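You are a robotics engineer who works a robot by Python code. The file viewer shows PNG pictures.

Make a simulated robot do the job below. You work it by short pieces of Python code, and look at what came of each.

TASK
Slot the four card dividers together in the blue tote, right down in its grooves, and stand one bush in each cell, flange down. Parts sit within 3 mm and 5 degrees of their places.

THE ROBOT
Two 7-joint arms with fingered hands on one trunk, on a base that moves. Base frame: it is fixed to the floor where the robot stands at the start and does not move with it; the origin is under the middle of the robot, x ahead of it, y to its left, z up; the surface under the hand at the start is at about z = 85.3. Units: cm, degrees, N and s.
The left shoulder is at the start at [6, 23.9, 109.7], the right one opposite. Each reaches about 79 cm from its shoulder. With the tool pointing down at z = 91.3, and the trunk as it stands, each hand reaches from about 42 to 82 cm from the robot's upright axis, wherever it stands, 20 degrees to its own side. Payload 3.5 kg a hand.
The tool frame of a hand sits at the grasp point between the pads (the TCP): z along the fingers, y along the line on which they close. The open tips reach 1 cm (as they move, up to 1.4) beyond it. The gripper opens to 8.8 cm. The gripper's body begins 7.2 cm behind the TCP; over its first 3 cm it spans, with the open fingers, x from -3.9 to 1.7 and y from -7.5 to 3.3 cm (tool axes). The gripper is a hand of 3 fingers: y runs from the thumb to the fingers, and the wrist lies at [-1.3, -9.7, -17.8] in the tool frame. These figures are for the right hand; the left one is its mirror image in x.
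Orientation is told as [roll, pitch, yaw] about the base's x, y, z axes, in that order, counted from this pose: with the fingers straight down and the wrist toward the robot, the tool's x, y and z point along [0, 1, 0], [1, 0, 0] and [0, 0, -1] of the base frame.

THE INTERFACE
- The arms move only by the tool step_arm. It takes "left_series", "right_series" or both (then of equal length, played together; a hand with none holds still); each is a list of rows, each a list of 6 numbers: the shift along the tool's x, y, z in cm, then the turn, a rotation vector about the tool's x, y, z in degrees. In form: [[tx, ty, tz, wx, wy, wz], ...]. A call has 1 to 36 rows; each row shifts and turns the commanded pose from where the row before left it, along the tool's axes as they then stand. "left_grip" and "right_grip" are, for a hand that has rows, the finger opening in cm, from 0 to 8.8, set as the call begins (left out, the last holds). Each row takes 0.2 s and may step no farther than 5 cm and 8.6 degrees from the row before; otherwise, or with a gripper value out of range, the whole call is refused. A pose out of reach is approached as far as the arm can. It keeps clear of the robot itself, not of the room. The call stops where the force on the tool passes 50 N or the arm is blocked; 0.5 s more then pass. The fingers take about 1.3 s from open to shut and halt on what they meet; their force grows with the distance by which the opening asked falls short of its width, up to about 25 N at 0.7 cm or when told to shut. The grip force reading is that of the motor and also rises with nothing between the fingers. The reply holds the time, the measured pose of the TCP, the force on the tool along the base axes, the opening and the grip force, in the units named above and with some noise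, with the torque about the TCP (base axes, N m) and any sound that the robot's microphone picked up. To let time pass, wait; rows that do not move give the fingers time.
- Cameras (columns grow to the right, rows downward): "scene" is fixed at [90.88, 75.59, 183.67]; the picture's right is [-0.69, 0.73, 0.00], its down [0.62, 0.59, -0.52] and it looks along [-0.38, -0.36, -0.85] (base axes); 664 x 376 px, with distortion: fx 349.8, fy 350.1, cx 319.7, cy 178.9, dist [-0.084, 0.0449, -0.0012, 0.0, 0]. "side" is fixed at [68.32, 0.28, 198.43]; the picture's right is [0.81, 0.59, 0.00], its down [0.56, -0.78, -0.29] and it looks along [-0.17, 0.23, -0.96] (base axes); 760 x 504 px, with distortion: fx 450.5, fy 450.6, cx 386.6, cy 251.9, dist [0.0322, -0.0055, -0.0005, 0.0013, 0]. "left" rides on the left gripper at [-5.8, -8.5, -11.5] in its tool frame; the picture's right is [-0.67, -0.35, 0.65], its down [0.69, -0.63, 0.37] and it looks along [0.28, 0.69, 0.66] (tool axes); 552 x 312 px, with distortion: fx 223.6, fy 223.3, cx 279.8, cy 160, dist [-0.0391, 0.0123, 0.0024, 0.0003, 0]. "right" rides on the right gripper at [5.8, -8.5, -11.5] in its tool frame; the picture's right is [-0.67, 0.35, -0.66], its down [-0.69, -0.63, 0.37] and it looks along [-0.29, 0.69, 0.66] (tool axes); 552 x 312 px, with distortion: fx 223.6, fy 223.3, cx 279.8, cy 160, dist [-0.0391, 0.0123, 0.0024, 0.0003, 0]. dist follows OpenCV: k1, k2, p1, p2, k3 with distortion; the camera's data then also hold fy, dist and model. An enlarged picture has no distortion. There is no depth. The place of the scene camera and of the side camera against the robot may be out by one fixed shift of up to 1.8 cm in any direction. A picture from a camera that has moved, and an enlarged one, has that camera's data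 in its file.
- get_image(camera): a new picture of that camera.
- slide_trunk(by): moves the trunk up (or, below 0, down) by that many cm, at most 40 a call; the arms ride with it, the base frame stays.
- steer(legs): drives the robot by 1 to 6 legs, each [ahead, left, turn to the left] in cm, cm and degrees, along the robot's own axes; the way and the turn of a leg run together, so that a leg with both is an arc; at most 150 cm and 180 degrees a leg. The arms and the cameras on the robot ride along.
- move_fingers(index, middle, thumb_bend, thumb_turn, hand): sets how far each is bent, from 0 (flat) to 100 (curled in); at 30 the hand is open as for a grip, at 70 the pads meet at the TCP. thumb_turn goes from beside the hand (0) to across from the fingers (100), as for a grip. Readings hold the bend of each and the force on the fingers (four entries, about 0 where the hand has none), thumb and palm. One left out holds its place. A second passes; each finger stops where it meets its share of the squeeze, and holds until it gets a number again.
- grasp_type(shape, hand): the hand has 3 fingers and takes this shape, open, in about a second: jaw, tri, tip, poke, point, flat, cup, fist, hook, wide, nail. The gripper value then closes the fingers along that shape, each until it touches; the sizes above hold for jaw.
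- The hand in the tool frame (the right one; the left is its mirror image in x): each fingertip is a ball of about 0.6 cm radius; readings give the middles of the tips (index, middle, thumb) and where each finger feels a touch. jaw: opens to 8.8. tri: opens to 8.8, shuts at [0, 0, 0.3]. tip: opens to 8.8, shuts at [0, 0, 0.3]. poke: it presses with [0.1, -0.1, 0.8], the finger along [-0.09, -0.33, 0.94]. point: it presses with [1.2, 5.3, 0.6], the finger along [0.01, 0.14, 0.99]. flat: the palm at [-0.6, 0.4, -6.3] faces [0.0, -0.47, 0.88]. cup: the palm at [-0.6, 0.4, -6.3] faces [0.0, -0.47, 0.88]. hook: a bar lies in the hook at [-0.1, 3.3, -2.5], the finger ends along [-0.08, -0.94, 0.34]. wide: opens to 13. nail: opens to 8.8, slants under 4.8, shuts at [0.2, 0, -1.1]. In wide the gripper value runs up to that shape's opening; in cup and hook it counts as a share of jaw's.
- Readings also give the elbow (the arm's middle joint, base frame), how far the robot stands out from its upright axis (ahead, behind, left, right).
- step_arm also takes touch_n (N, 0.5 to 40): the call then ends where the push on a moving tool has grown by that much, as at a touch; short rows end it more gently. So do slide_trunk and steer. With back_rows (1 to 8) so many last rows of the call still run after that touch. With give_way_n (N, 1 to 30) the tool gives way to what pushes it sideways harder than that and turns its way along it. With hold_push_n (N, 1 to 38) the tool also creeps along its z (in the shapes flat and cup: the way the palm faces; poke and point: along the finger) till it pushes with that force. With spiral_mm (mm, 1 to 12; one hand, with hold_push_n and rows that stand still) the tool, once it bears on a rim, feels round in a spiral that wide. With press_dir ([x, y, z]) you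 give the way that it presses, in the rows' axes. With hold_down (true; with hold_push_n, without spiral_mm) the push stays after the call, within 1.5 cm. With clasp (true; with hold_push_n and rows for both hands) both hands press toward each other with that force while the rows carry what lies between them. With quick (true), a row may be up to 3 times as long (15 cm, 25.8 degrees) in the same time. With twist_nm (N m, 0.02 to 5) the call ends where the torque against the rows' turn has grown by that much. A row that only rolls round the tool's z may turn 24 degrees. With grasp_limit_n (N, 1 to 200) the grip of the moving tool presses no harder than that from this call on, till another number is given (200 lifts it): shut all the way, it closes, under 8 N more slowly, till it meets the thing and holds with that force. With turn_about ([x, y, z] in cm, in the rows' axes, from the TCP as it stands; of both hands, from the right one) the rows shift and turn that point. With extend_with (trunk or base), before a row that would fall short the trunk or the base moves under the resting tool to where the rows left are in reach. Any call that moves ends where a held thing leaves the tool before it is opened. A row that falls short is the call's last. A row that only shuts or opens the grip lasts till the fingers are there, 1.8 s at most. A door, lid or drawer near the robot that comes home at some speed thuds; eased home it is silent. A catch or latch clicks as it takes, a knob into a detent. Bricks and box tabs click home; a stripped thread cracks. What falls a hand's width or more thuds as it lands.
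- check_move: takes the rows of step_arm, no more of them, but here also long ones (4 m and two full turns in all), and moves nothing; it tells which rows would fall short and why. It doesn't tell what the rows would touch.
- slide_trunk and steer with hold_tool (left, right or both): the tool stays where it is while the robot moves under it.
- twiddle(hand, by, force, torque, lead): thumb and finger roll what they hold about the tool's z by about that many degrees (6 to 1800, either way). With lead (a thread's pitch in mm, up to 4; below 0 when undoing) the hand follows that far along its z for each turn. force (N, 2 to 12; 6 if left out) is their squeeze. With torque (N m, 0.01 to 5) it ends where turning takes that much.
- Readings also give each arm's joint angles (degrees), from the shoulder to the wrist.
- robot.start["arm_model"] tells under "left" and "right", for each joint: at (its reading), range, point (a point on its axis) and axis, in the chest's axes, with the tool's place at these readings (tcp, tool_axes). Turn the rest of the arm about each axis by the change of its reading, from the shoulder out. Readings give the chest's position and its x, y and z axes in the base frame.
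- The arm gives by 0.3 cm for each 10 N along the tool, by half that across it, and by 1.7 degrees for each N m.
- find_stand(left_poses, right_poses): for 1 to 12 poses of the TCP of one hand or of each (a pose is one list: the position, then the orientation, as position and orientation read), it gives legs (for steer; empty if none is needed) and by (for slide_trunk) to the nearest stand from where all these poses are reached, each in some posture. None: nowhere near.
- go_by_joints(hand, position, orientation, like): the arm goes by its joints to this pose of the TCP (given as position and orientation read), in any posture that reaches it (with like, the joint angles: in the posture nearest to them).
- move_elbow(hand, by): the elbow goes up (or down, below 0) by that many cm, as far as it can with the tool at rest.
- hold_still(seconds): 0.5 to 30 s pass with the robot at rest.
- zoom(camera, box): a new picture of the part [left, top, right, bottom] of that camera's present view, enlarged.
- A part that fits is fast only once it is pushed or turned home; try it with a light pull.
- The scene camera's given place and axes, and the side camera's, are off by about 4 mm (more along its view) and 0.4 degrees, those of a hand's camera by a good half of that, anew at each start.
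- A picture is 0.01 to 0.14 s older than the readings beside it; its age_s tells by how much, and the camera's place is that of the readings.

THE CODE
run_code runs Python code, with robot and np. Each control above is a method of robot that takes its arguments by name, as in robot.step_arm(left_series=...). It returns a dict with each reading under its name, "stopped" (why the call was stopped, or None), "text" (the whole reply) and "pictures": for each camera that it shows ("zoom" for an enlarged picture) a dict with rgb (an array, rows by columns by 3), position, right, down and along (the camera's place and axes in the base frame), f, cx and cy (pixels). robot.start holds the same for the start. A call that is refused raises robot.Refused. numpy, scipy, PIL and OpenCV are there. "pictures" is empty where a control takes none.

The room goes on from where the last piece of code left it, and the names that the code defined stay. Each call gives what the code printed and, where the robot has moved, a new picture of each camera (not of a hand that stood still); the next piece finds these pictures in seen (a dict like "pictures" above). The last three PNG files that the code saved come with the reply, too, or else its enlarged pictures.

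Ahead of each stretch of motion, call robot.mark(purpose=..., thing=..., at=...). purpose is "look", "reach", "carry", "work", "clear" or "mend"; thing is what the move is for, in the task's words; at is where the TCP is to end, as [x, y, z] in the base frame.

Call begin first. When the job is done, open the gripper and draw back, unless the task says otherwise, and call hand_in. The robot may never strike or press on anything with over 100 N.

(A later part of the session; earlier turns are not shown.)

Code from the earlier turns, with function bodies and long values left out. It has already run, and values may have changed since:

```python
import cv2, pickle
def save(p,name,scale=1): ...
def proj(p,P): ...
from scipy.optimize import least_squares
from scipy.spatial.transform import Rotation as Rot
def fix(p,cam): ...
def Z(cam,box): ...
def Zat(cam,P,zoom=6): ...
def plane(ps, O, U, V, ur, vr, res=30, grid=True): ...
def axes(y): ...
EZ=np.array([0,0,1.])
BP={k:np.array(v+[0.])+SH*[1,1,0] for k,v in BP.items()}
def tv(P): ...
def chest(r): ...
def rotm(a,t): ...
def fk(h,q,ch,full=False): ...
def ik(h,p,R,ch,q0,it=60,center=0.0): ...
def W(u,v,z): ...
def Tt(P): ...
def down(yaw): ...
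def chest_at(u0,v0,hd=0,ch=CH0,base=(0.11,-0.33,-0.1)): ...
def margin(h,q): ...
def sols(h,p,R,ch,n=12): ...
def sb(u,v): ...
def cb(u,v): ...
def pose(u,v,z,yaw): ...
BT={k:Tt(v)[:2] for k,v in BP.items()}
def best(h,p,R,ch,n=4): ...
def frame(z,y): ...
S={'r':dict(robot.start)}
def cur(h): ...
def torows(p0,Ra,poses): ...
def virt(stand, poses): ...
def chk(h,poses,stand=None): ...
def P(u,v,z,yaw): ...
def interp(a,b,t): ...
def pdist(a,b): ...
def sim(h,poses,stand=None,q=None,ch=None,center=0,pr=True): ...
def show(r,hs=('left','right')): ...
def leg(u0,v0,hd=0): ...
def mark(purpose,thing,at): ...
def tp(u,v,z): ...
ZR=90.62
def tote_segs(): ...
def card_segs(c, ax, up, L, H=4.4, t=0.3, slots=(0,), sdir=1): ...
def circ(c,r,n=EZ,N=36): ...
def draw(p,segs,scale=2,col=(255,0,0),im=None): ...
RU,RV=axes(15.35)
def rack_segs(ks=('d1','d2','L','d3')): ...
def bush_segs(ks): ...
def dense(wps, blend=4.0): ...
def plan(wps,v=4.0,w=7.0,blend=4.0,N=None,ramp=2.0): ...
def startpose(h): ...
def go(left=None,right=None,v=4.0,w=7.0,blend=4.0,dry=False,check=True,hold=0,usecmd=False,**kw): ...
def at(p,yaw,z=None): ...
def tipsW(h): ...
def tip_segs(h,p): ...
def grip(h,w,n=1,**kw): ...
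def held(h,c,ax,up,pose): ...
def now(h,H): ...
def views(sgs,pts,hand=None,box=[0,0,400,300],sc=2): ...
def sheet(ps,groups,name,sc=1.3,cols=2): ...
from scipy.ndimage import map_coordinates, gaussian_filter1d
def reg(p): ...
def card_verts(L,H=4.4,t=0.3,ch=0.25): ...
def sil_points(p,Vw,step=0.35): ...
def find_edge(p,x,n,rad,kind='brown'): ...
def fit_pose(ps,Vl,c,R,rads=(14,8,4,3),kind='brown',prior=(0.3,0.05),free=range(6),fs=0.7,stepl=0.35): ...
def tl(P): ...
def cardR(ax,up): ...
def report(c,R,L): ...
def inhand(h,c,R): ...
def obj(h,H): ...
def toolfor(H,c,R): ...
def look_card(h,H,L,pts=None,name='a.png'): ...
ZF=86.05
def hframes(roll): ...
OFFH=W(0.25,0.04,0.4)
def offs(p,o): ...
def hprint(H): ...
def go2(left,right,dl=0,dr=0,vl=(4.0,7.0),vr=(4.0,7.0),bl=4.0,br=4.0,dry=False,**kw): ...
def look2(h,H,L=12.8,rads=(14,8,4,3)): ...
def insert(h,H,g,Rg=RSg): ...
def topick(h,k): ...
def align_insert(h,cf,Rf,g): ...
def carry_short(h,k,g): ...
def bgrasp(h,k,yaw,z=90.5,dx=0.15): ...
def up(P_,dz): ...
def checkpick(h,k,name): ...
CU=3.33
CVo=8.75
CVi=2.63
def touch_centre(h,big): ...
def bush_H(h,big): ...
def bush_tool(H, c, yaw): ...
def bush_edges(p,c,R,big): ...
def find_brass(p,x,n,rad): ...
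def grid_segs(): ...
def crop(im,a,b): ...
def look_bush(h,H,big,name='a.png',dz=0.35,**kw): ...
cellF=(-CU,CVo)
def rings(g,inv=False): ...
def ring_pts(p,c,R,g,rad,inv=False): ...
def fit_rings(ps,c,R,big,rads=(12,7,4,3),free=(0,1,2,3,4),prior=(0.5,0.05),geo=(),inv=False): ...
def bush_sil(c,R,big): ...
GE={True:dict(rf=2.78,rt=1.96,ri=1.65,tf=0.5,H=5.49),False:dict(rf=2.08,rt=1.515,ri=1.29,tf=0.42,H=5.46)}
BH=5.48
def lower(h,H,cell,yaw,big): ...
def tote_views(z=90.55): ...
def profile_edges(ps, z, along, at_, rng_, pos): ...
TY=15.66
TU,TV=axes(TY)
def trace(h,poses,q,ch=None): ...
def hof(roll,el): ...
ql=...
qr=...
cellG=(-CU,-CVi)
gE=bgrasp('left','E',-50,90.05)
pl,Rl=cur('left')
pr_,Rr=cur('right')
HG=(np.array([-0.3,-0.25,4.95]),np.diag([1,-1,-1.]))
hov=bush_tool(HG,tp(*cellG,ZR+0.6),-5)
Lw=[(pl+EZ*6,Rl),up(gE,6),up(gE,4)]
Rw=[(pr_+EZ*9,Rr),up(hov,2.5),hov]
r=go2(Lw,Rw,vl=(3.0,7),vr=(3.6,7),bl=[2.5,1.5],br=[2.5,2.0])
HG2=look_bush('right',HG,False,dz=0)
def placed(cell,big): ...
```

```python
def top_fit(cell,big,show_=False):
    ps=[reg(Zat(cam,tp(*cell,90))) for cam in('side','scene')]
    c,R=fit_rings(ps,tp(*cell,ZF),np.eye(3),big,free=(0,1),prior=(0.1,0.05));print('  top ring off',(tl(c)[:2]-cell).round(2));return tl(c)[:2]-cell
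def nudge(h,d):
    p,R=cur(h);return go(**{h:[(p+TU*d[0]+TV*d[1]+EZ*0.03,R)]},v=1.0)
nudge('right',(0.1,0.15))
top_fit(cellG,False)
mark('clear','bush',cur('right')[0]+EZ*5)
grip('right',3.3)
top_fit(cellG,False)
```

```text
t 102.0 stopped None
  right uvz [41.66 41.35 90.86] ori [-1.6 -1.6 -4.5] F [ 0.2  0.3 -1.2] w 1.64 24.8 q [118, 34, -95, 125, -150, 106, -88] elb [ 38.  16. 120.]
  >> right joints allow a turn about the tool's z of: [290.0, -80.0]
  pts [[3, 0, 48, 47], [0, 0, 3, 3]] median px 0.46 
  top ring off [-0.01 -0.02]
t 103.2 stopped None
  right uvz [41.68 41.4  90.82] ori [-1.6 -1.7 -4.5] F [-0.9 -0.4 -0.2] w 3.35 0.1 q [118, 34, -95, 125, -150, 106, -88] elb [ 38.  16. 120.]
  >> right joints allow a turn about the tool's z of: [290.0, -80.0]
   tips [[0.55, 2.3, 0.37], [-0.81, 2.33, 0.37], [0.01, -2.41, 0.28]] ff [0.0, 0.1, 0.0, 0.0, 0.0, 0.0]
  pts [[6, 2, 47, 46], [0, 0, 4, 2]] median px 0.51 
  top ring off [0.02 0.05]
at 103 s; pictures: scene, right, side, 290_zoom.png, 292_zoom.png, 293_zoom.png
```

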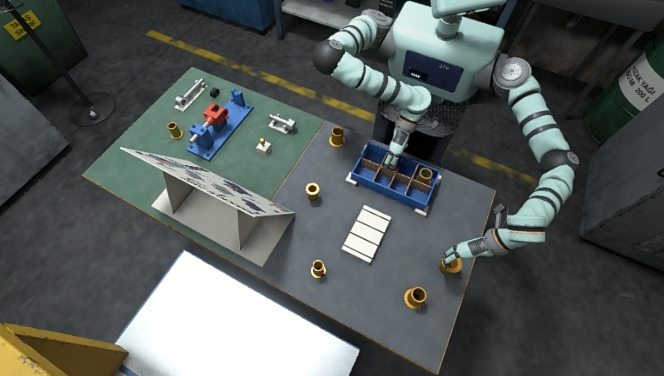

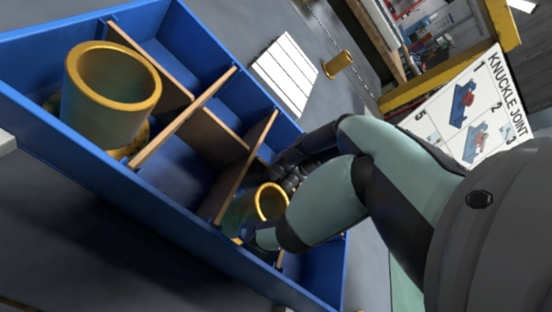

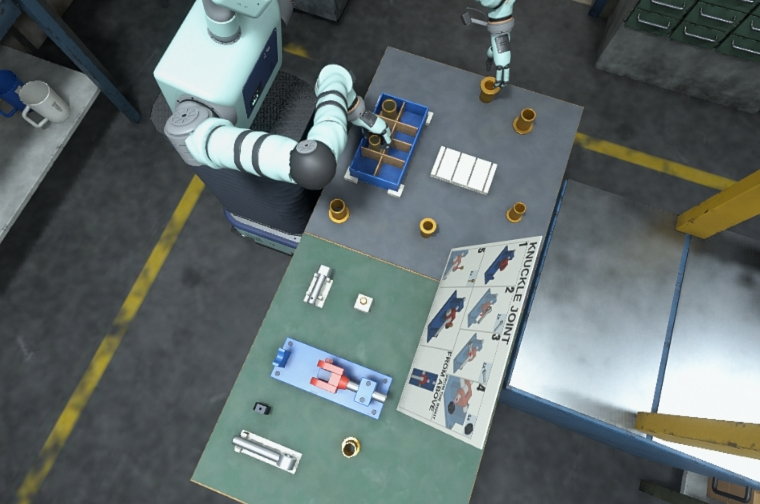

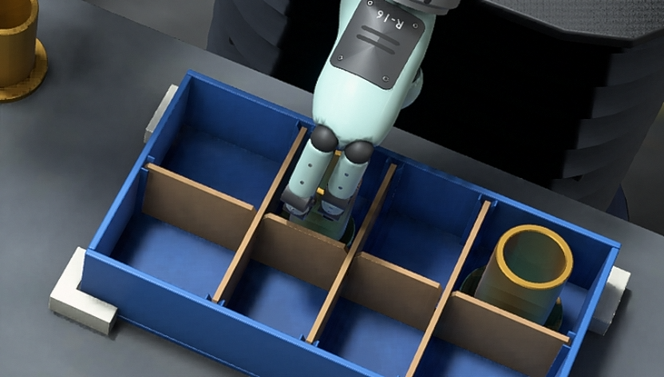

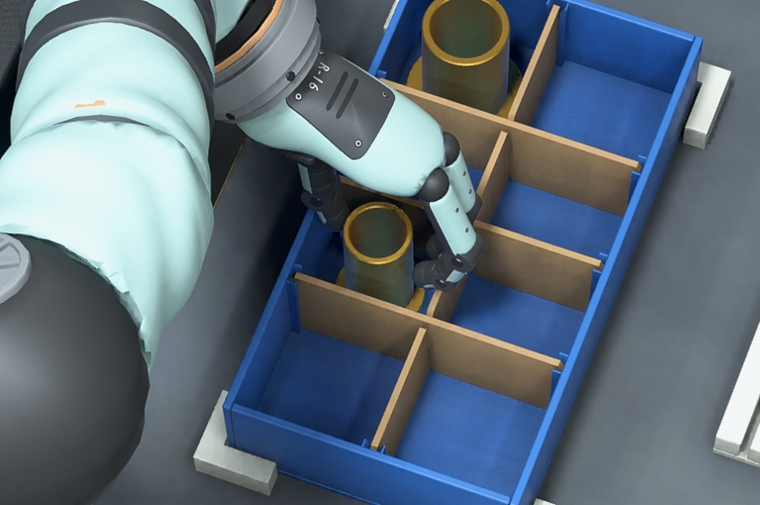

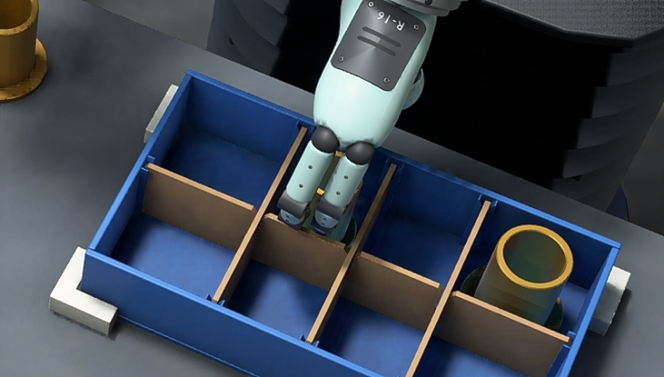

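```python
pe=Zat('left',BP['E']+EZ*90.8,2.5)
ce,_=fit_rings([pe],BP['E']-RU*0.2+EZ*90.8,np.diag([1,-1,-1.]),True,free=(0,1,2),inv=True,rads=(20,10,5,3));print(Tt(ce).round(2),BT['E'])
ce2,_=fit_rings([pe],BP['E']-RU*0.2+EZ*90.8,np.diag([1,-1,-1.]),True,free=(0,1),inv=True,rads=(20,10,5,3));print(Tt(ce2).round(2))
save(draw(pe,circ(ce,2.78)+circ(ce,1.68)+tip_segs('left',pe),2),'a.png')
HPb=W(54,42,119);RBl=hof(70,-12)[0];RBr=hof(-70,-12)[1]
pr_,Rr=cur('right')
Rw=[(pr_+EZ*6,Rr),(HPb-RBr[:,2]*9,RBr)]
print(trace('right',Rw+[(HPb-RBr[:,2]*2.2,RBr),at(tp(CU,-CVo,97),TY-45)],S['r']['right_joint angles']))
print(trace('left',[gE,up(gE,7),(HPb-RBl[:,2]*2.2,RBl)],S['r']['left_joint angles']))
```

```text
pts [[36, 48, 0, 0]] median px 0.1 
[65.39 68.12 90.86] [65.31714965 68.37745207]
  pts [[38, 49, 0, 0]] median px 0.2 
[65.43 68.1  90.8 ]
([array([ 123.40408569,   37.61612941,  -89.32965748,  124.13419481, -141.95634932,  106.8256745 ,  -94.99443184]), array([ 74.69897582,  63.26064697, -29.96435015, 100.83052875, -80.64789401,  67.36175608, -66.62700811]), array([ 83.07881425,  55.83762109, -36.02037336,  99.99556515, -87.52747536,  63.39863081, -55.99466935]), array([ 125.69120506,   39.39883537,  -97.77508507,  108.80109641, -132.34261368,  115.65240243,  -81.78280802])], 108, np.float64(0.0), 18, 6)
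([array([ 69.47981694,  56.52158362, -38.93538734,  67.37324328, 114.09062351, -80.55184641,  -9.96252212]), array([ 76.82358951,  58.98714265, -39.19004503,  66.95122947, 119.41216104, -88.38303315,  -4.2441234 ]), array([ 61.13367578,  34.17390219, -10.6733197 ,  97.3523644 , 133.89578532, -43.24366454, -15.40064437])], 96, np.float64(0.0), 28, 5)
at 103 s; pictures: a.png
```

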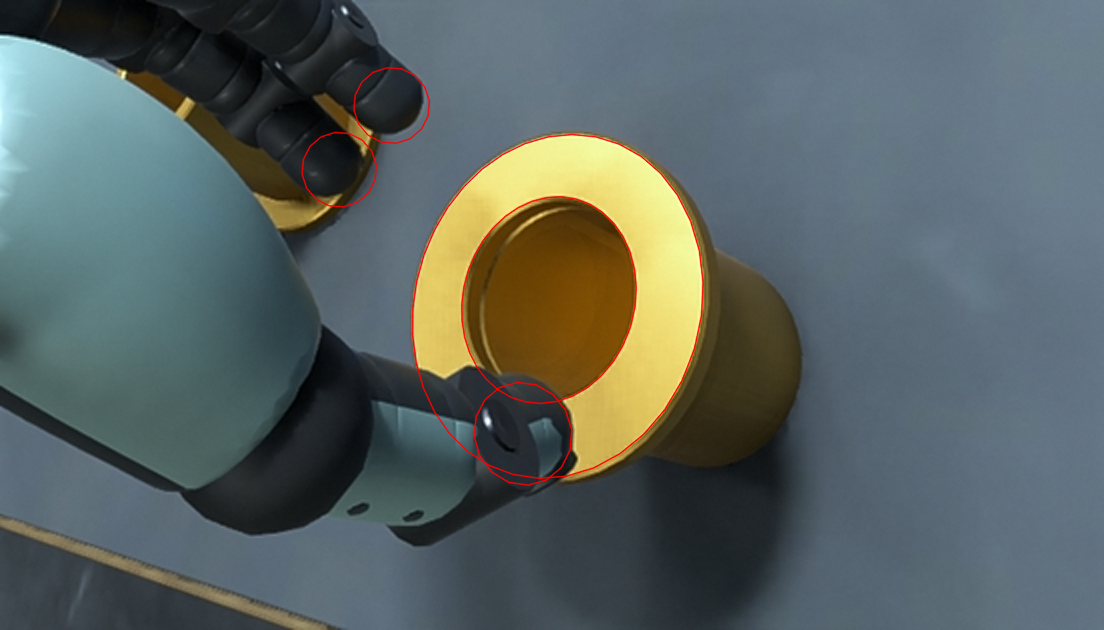

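```python
RE=at(BP['E'],TY-50)[1];gE=(W(65.25,68.25,90.1)-RE[:,0]*0.15,RE)
mark('reach','bush (flange up)',gE[0])
r=go2([gE],Rw,dl=2,vl=(0.8,5),vr=(3.6,7.5),br=2.5,left_grip=6.8)
print(r['left_fingertips'],'err',(gE[0]-cur('left')[0]).round(2))
checkpick('left','E','a.png')
placed(cellG,False)
```

```text
t 108.3 stopped None
  left uvz [65.01 68.12 90.19] ori [ -0.1   0.3 -49.8] F [-0.8 -0.4 -0.6] w 6.85 0.1 q [70, 56, -39, 68, 114, -81, -9] elb [ 32.  83. 104.]
  right uvz [ 53.72  33.2  117.09] ori [122.   66.4  29.9] F [ 0.  -0.2  0.3] w 3.24 0.0 q [74, 64, -30, 102, -80, 67, -67] elb [ 31.  -4. 108.]
  >> left joints allow a turn about the tool's z of: [40.0, -140.0]
  >> right joints allow a turn about the tool's z of: [360.0, -290.0]
[[-0.51, 3.89, 0.39], [0.92, 4.06, 0.34], [-0.03, -4.04, 0.35]] err [ 0.11  0.06 -0.09]
  pts [[9, 0, 60, 59], [1, 0, 60, 58]] median px 0.34 
  placed [-3.26 -2.57 86.09] off [0.07 0.06]
at 108 s; pictures: scene, right, left, side, a.png
```

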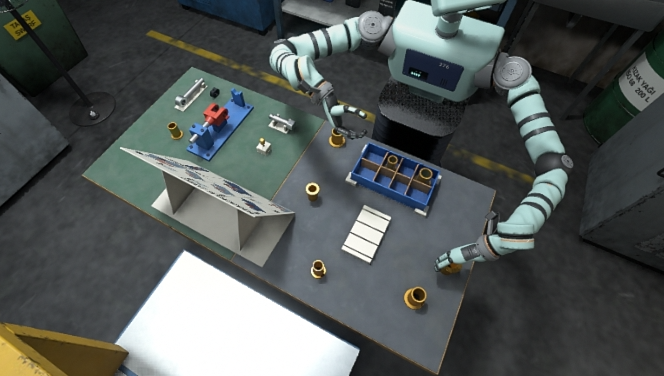

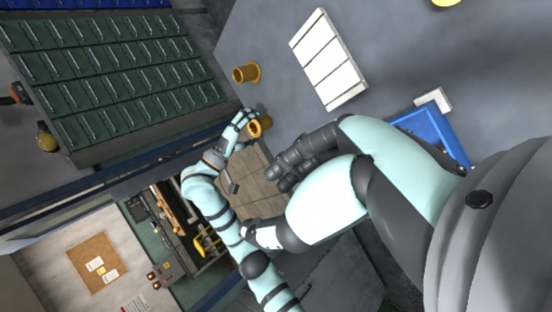

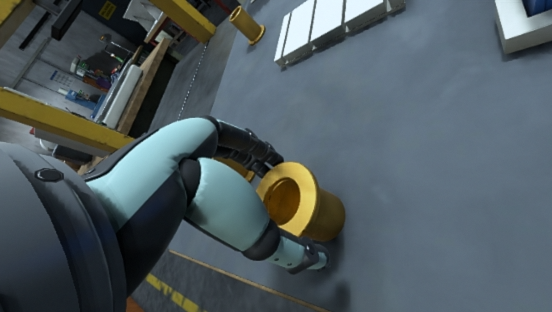

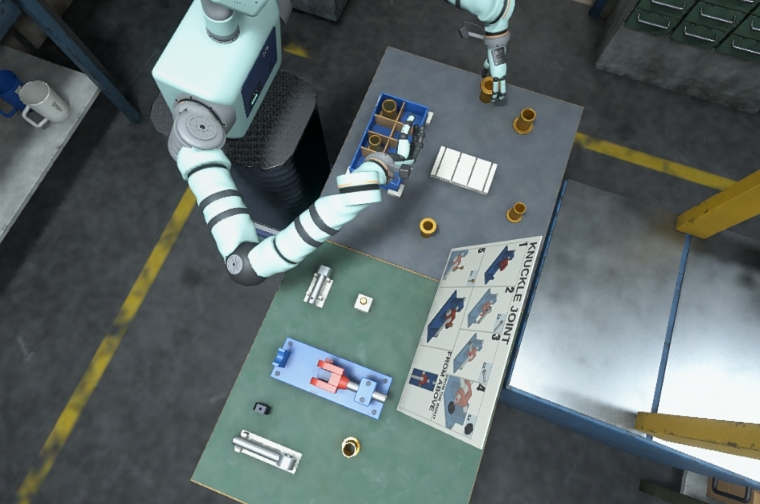

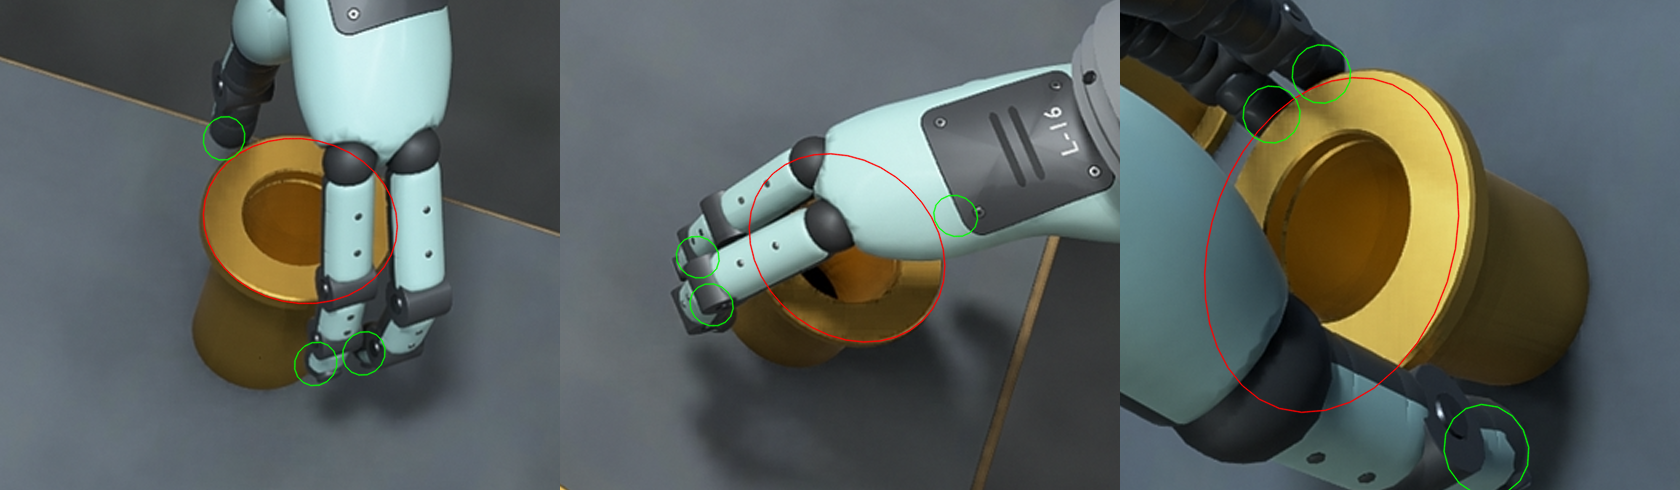

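```python
r=grip('left',0);print(r.get('left_touch'))
checkpick('left','E','a.png')
```

```text
t 110.7 stopped None
  left uvz [65.01 68.16 90.18] ori [ -0.1   0.3 -49.8] F [0.3 0.1 0.4] w 3.44 25.2 q [69, 56, -39, 68, 114, -81, -9] elb [ 32.  83. 104.]
  >> left joints allow a turn about the tool's z of: [40.0, -140.0]
   tips [[-0.55, 2.28, 0.31], [0.94, 2.17, 0.28], [-0.08, -2.37, 0.27]] ff [19.8, 8.0, 0.1, 0.0, 27.8, 0.0]
[[-0.7, 2.77, -0.73], [0.64, 2.13, -0.04], [-0.06, -2.44, -0.82]]
at 111 s; pictures: scene, left, side, a.png
```

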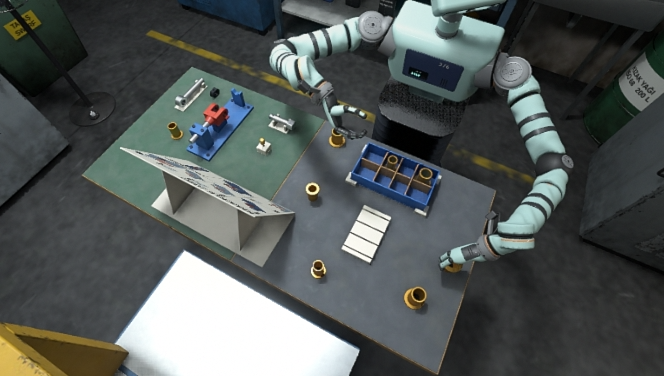

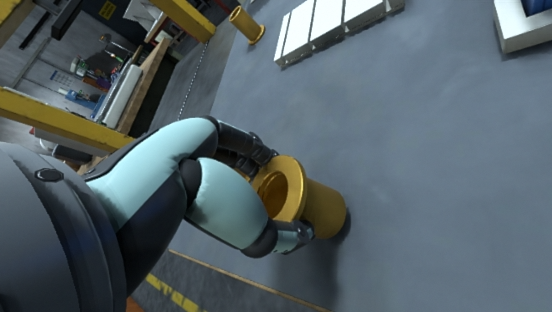

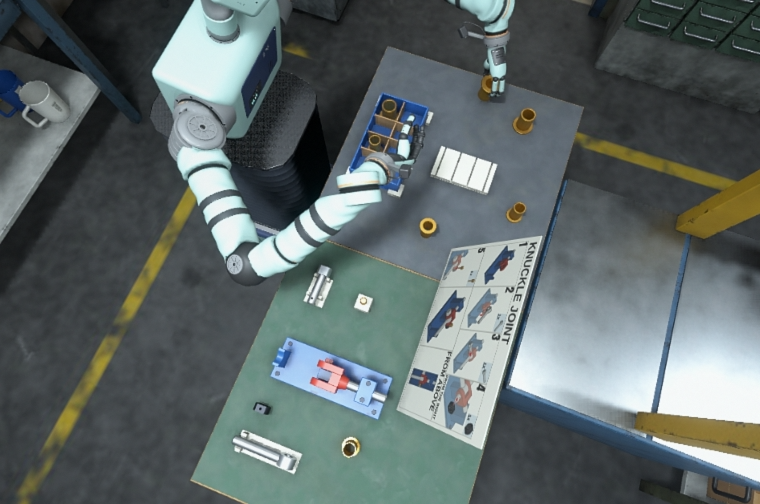

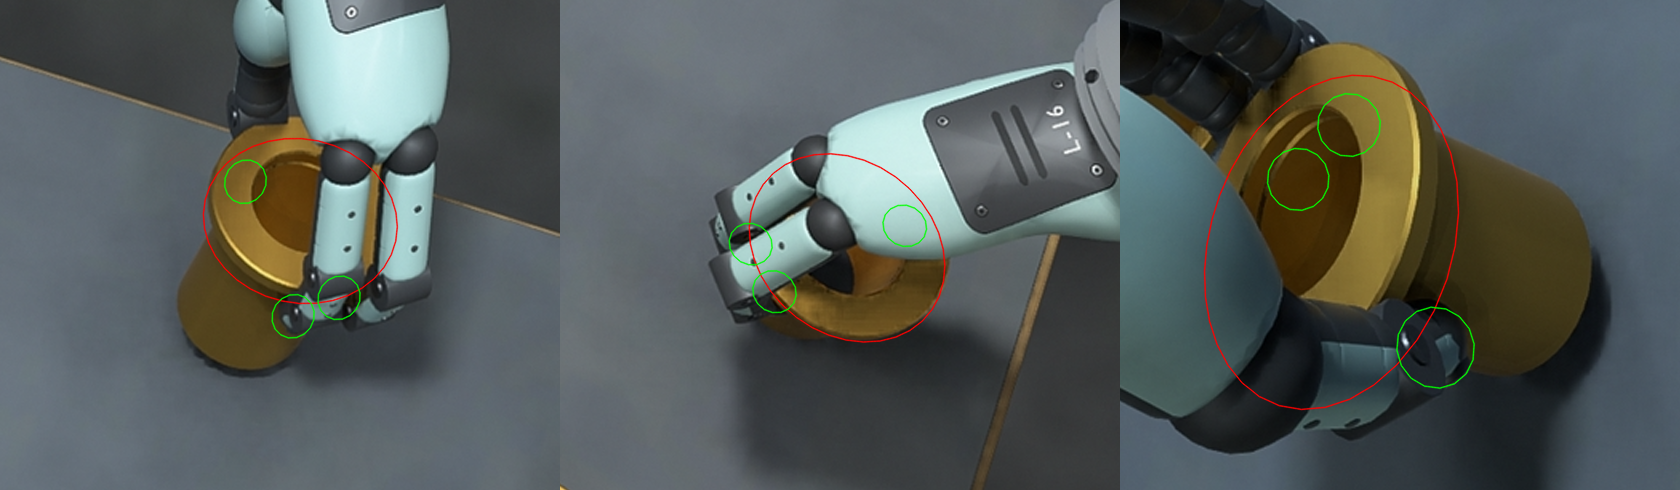

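```python
c0=W(65.3,68.25,91.5);Rd=np.diag([1,-1,-1.])
ps=[offs(Zat('side',c0),W(0.15,0.05,0.2)),offs(Zat('scene',c0),W(0.15,0.05,0.2)),Zat('left',c0-EZ*1.5,2.0)]
def full_sil(c,R,big):
    g=GE[big];a=R[:,2];return circ(c,g['rf'],a)+circ(c,g['ri'],a)+circ(c+a*g['H'],g['rt'],a)
Rl=cur('left')[1]
Ri=rotm(Rl[:,1],np.radians(-8))@Rd
cE,RE_=fit_rings(ps,c0,Ri,True,inv=True,rads=(20,12,7,4,3),prior=(0.3,0.02))
HE=inhand('left',cE,RE_);print(Tt(cE).round(2),HE[0].round(2),HE[1][:,2].round(3))
save(np.hstack([crop(draw(p_,full_sil(cE,RE_,True),2.0),320,310) for p_ in ps]),'a.png')
```

```text
pts [[25, 32, 0, 0], [6, 0, 0, 0], [23, 26, 0, 0]] median px 0.38 
[65.23 68.13 91.92] [ 0.14  0.16 -1.74] [-0.028 -0.075  0.997]
at 111 s; pictures: a.png
```

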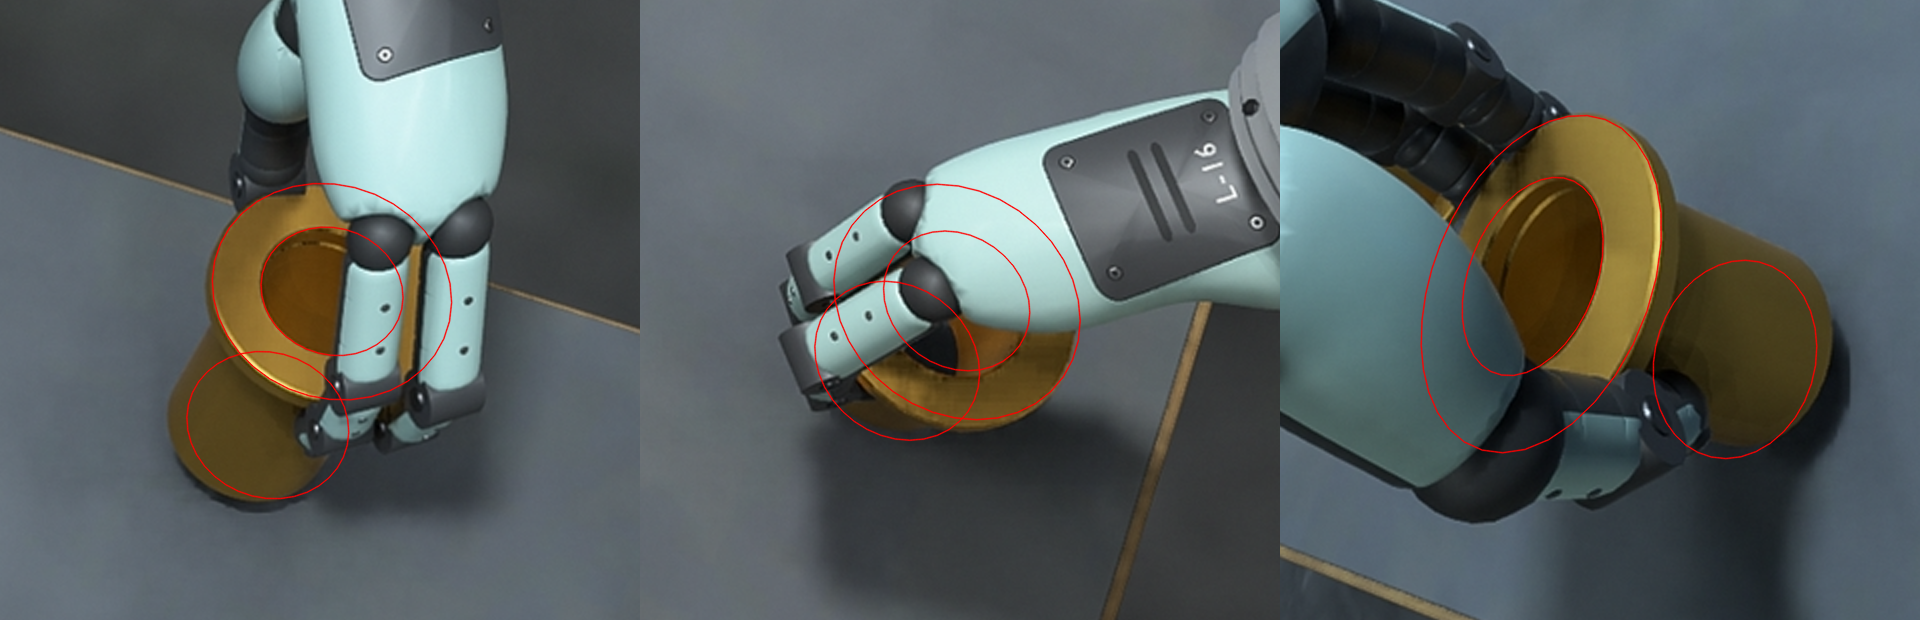

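```python
pl,Rl=cur('left');tg=(HPb-RBl[:,2]*1.0,RBl)
mark('carry','bush (flange up)',tg[0])
r=go(left=[(pl+EZ*7,Rl),tg],v=3.0,w=6.0,blend=4.0)
print(r['left_fingertips'],r.get('left_touch'),r['left_finger forces'])
c,R=obj('left',HE);m=c+R[:,2]*3
ps=[offs(Zat('side',m),OFFH),offs(Zat('scene',m),OFFH),Zat('right',m,2.5),Zat('left',m,2.0)]
T=[crop(draw(p_,full_sil(c,R,True),2.0),400,310) for p_ in ps]
save(np.vstack([np.hstack(T[:2]),np.hstack(T[2:])]),'a.png')
```

```text
t 115.4 stopped None
  left uvz [ 53.99  42.88 119.04] ori [-57.5 -67.2 -30.3] F [ 0.5 -1.2 -2. ] w 3.34 24.5 q [61, 32, -11, 98, 131, -43, -15] elb [33. 75. 95.]
  >> left joints allow a turn about the tool's z of: [70.0, -30.0]
[[-0.55, 2.28, 0.31], [0.88, 2.14, 0.3], [-0.08, -2.33, 0.18]] [[-0.66, 2.82, -0.93], [0.78, 1.88, 0.07], [-0.14, -2.26, -0.56]] [18.7, 7.5, 0.0, 0.0, 28.5, 0.0]
at 115 s; pictures: scene, left, side, a.png
```

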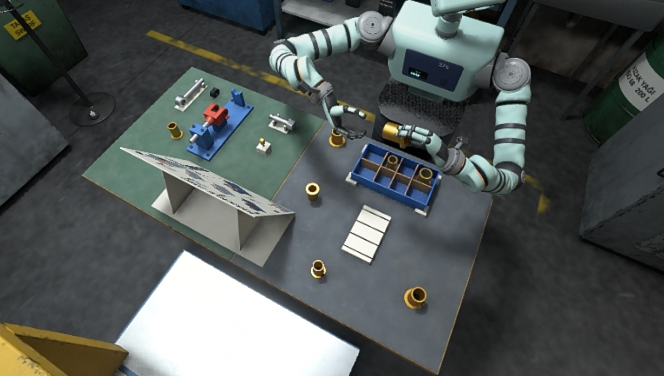

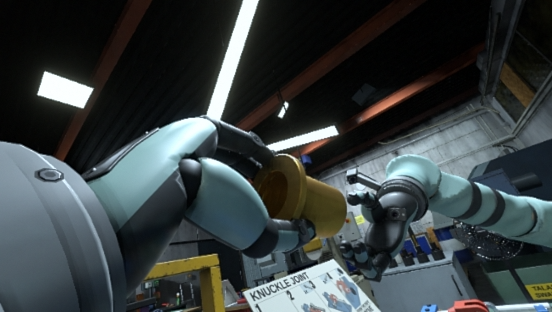

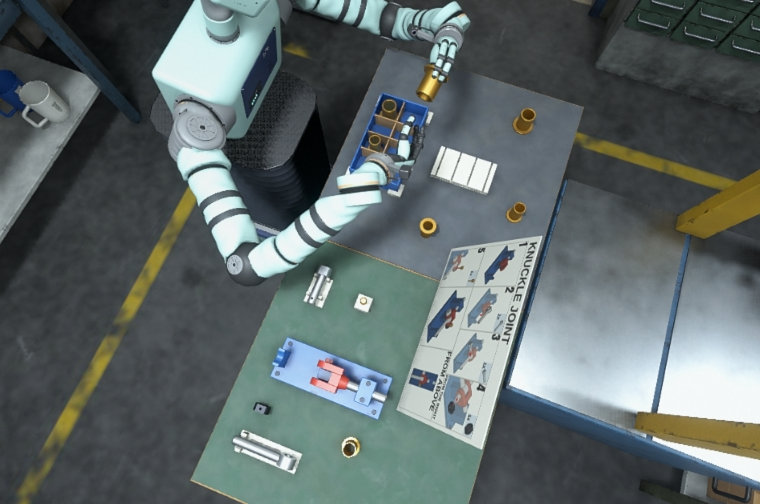

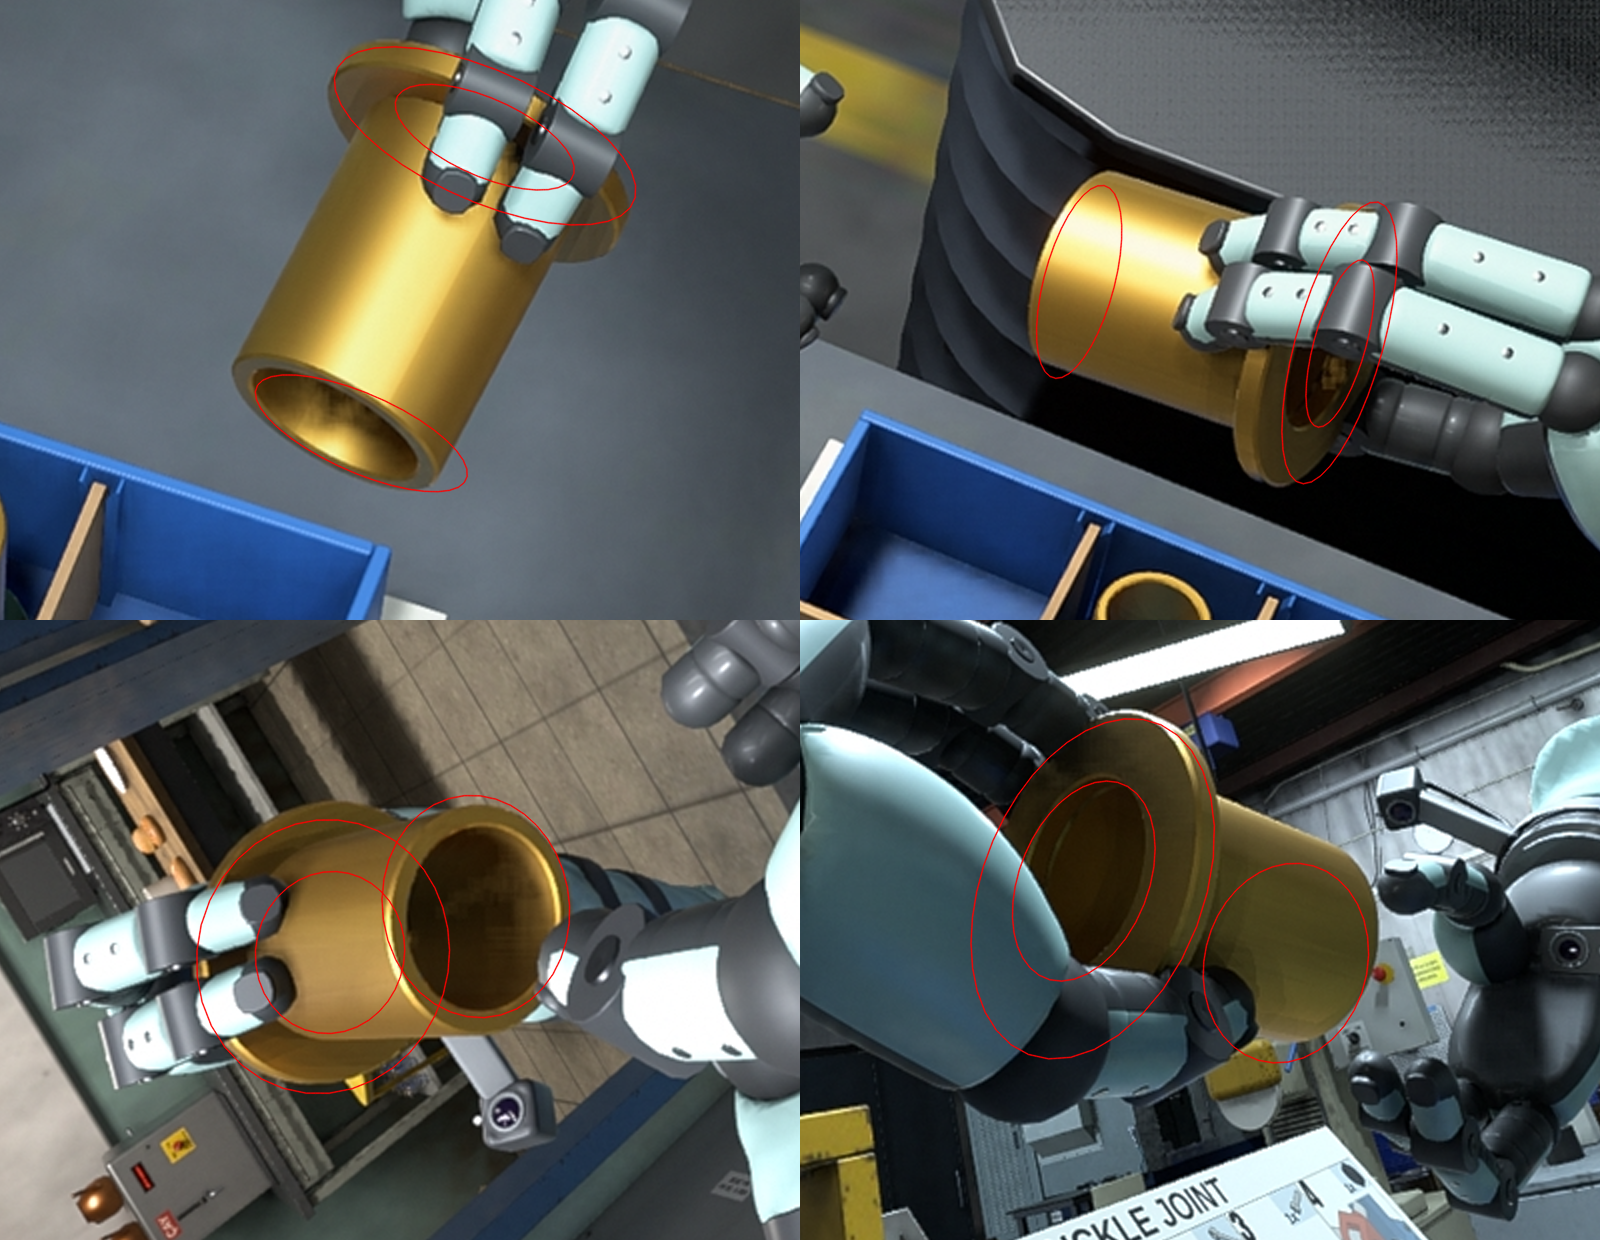

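```python
def fit_sil(ps,c,R,big,rads=(16,9,5,3),free=(0,1,2,3,4),prior=(0.5,0.05)):
    c=np.array(c,float);R=R.copy();c0,Ra=c.copy(),R.copy();free=list(free)
    for rad in rads:
        M=[]
        for p in ps:
            L_=[(xl,n,find_brass(p,x,n,rad)) for xl,x,n in bush_edges(p,c,R,big)];L_=[a for a in L_ if a[2] is not None]
            if L_: M.append((p,*[np.array([a[i] for a in L_]) for i in range(3)]))
        def un(y):
            x=np.zeros(6);x[free]=y;return c+x[:3],R@Rot.from_rotvec(np.radians(x[3:])).as_matrix()
        def f(y):
            cc,RR=un(y)
            return np.concatenate([((proj(p,cc+X@RR.T)-E)*N).sum(1) for p,X,N,E in M]+[(cc-c0)*prior[0],np.degrees(Rot.from_matrix(RR@Ra.T).as_rotvec())*prior[1]])
        so=least_squares(f,np.zeros(len(free)),loss='cauchy' if rad<10 else 'soft_l1',f_scale=1.0 if rad<10 else 2);c,R=un(so.x)
    print('  fit pts',[len(m[1]) for m in M],'median px',np.median(np.abs(so.fun)).round(2))
    return c,R
for sel in([0,1],[0,1,2,3]):
    cE,RE_=fit_sil([ps[i] for i in sel],c,R,True);H_=inhand('left',cE,RE_);print(Tt(cE+RE_[:,2]*BH).round(2),H_[0].round(2),H_[1][:,2].round(3))
T=[crop(draw(p_,full_sil(cE,RE_,True),2.0),400,310) for p_ in ps]
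save(np.vstack([np.hstack(T[:2]),np.hstack(T[2:])]),'a.png')
```

```text
fit pts [56, 3] median px 0.28
[ 53.36  39.54 117.79] [ 0.23 -0.05 -1.87] [-0.12  -0.119  0.986]
  fit pts [56, 2, 21, 18] median px 0.52
[ 53.36  39.58 117.74] [ 0.23 -0.09 -1.9 ] [-0.117 -0.123  0.986]
at 115 s; pictures: a.png
```

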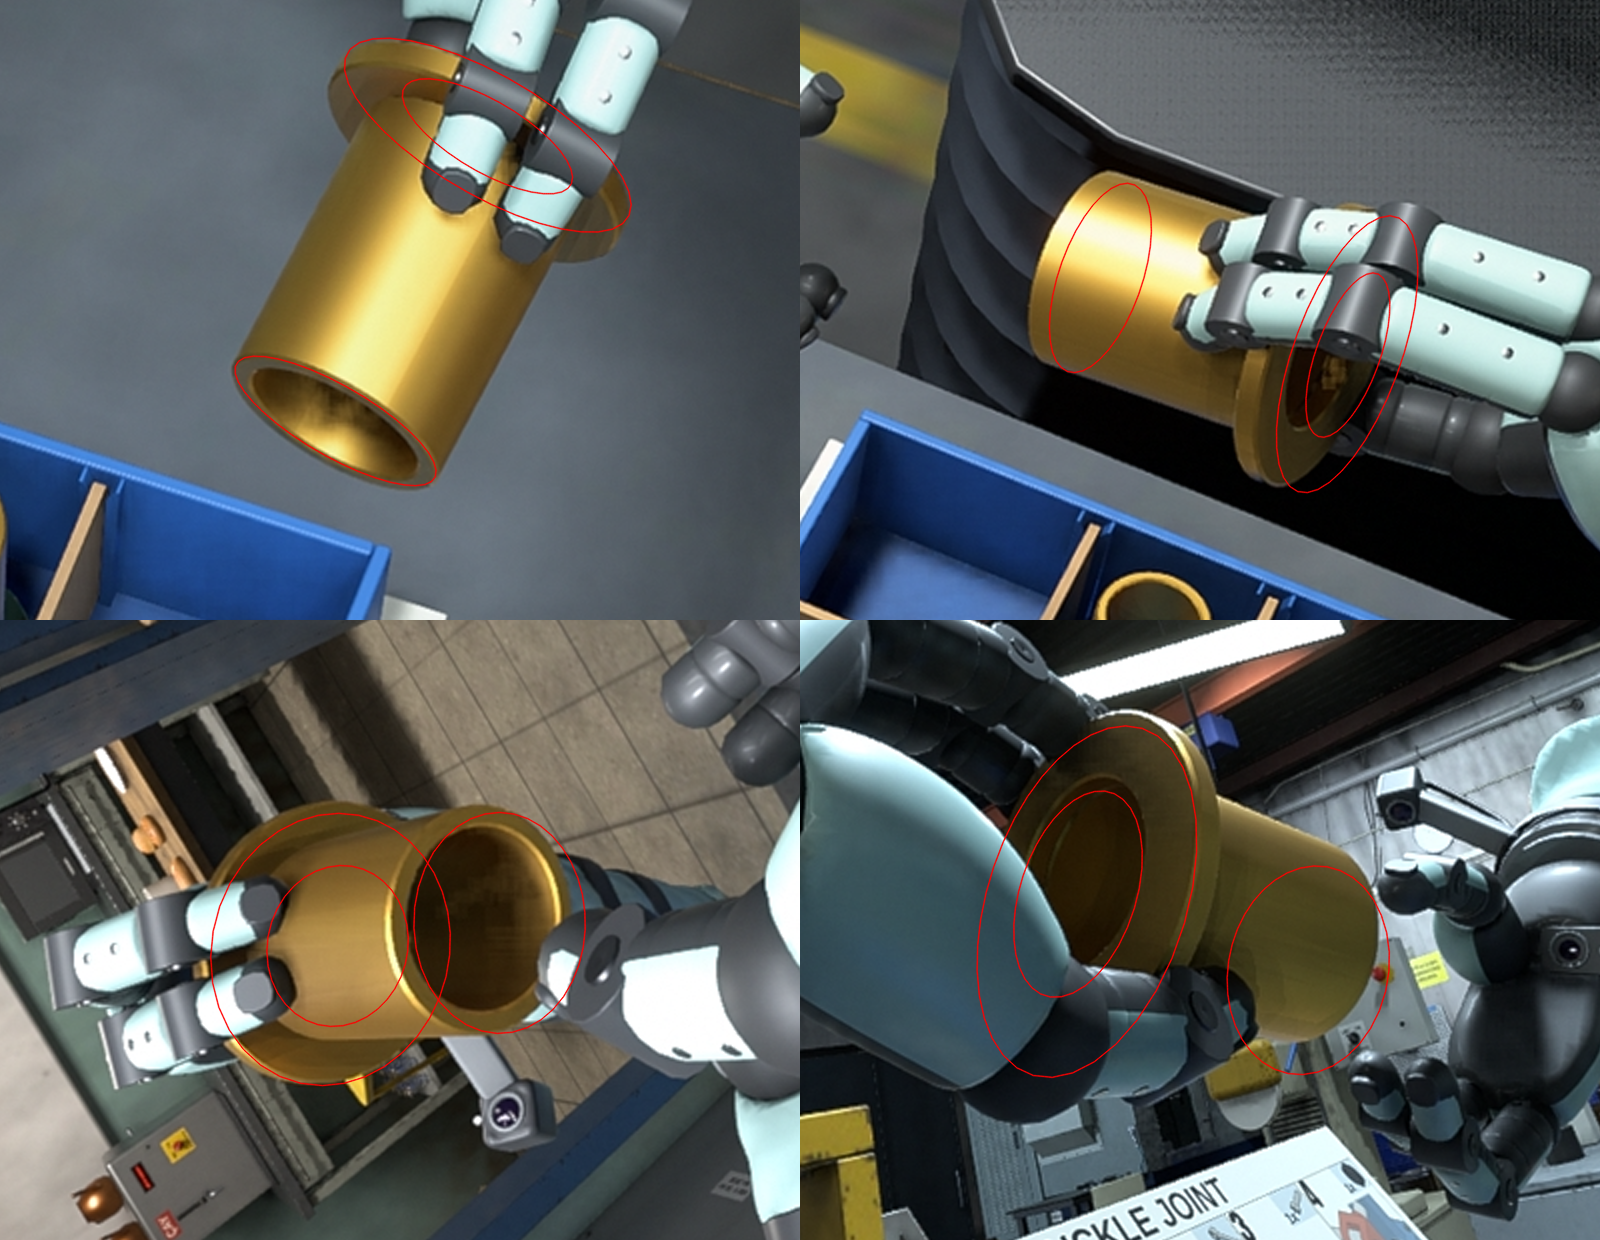

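```python
def find_brass(p,x,n,rad):
    im=p['rgb'];h,w=im.shape[:2];s=np.arange(-rad-4,rad+4.01,0.5);X=x[None]+s[:,None]*n
    if X.min()<1 or X[:,0].max()>w-2 or X[:,1].max()>h-2: return None
    if 'f32' not in p: p['f32']=[cv2.GaussianBlur(im[...,k].astype(np.float32),(0,0),0.7) for k in range(3)]
    C=np.stack([map_coordinates(p['f32'][k],[X[:,1],X[:,0]],order=1) for k in range(3)],1)
    br=(C[:,0]+C[:,1]-2*C[:,2])/(C[:,0]+C[:,1]+2*C[:,2]+40);m=br>0.22
    idx=[i for i in range(6,len(s)-7) if m[i-3:i+1].all() and not m[i+1:i+7].any()]
    if not idx: return None
    i=min(idx,key=lambda i:abs(s[i]))
    g=np.linalg.norm(np.gradient(C,axis=0),axis=1);lo=max(i-4,1);k=lo+np.argmax(g[lo:i+5])
    return x+n*s[k]
c1=cE+(ps[0]['position']-cE)/np.linalg.norm(ps[0]['position']-cE)*0.5
for sel in([0,1],[0,1,2,3]):
    cE,RE_=fit_sil([ps[i] for i in sel],c1,RE_,True,rads=(9,6,4,3));H_=inhand('left',cE,RE_);print(Tt(cE+RE_[:,2]*BH).round(2),H_[0].round(2),H_[1][:,2].round(3))
T=[crop(draw(p_,full_sil(cE,RE_,True),2.0),400,310) for p_ in ps]
save(np.vstack([np.hstack(T[:2]),np.hstack(T[2:])]),'a.png')
```

```text
fit pts [58, 42] median px 1.04
[ 53.4   39.28 118.12] [ 0.18  0.26 -1.69] [-0.126 -0.111  0.986]
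  fit pts [55, 40, 19, 40] median px 0.93
[ 53.49  39.28 118.41] [ 0.22 -0.08 -1.78] [-0.133  0.007  0.991]
at 115 s; pictures: a.png
```

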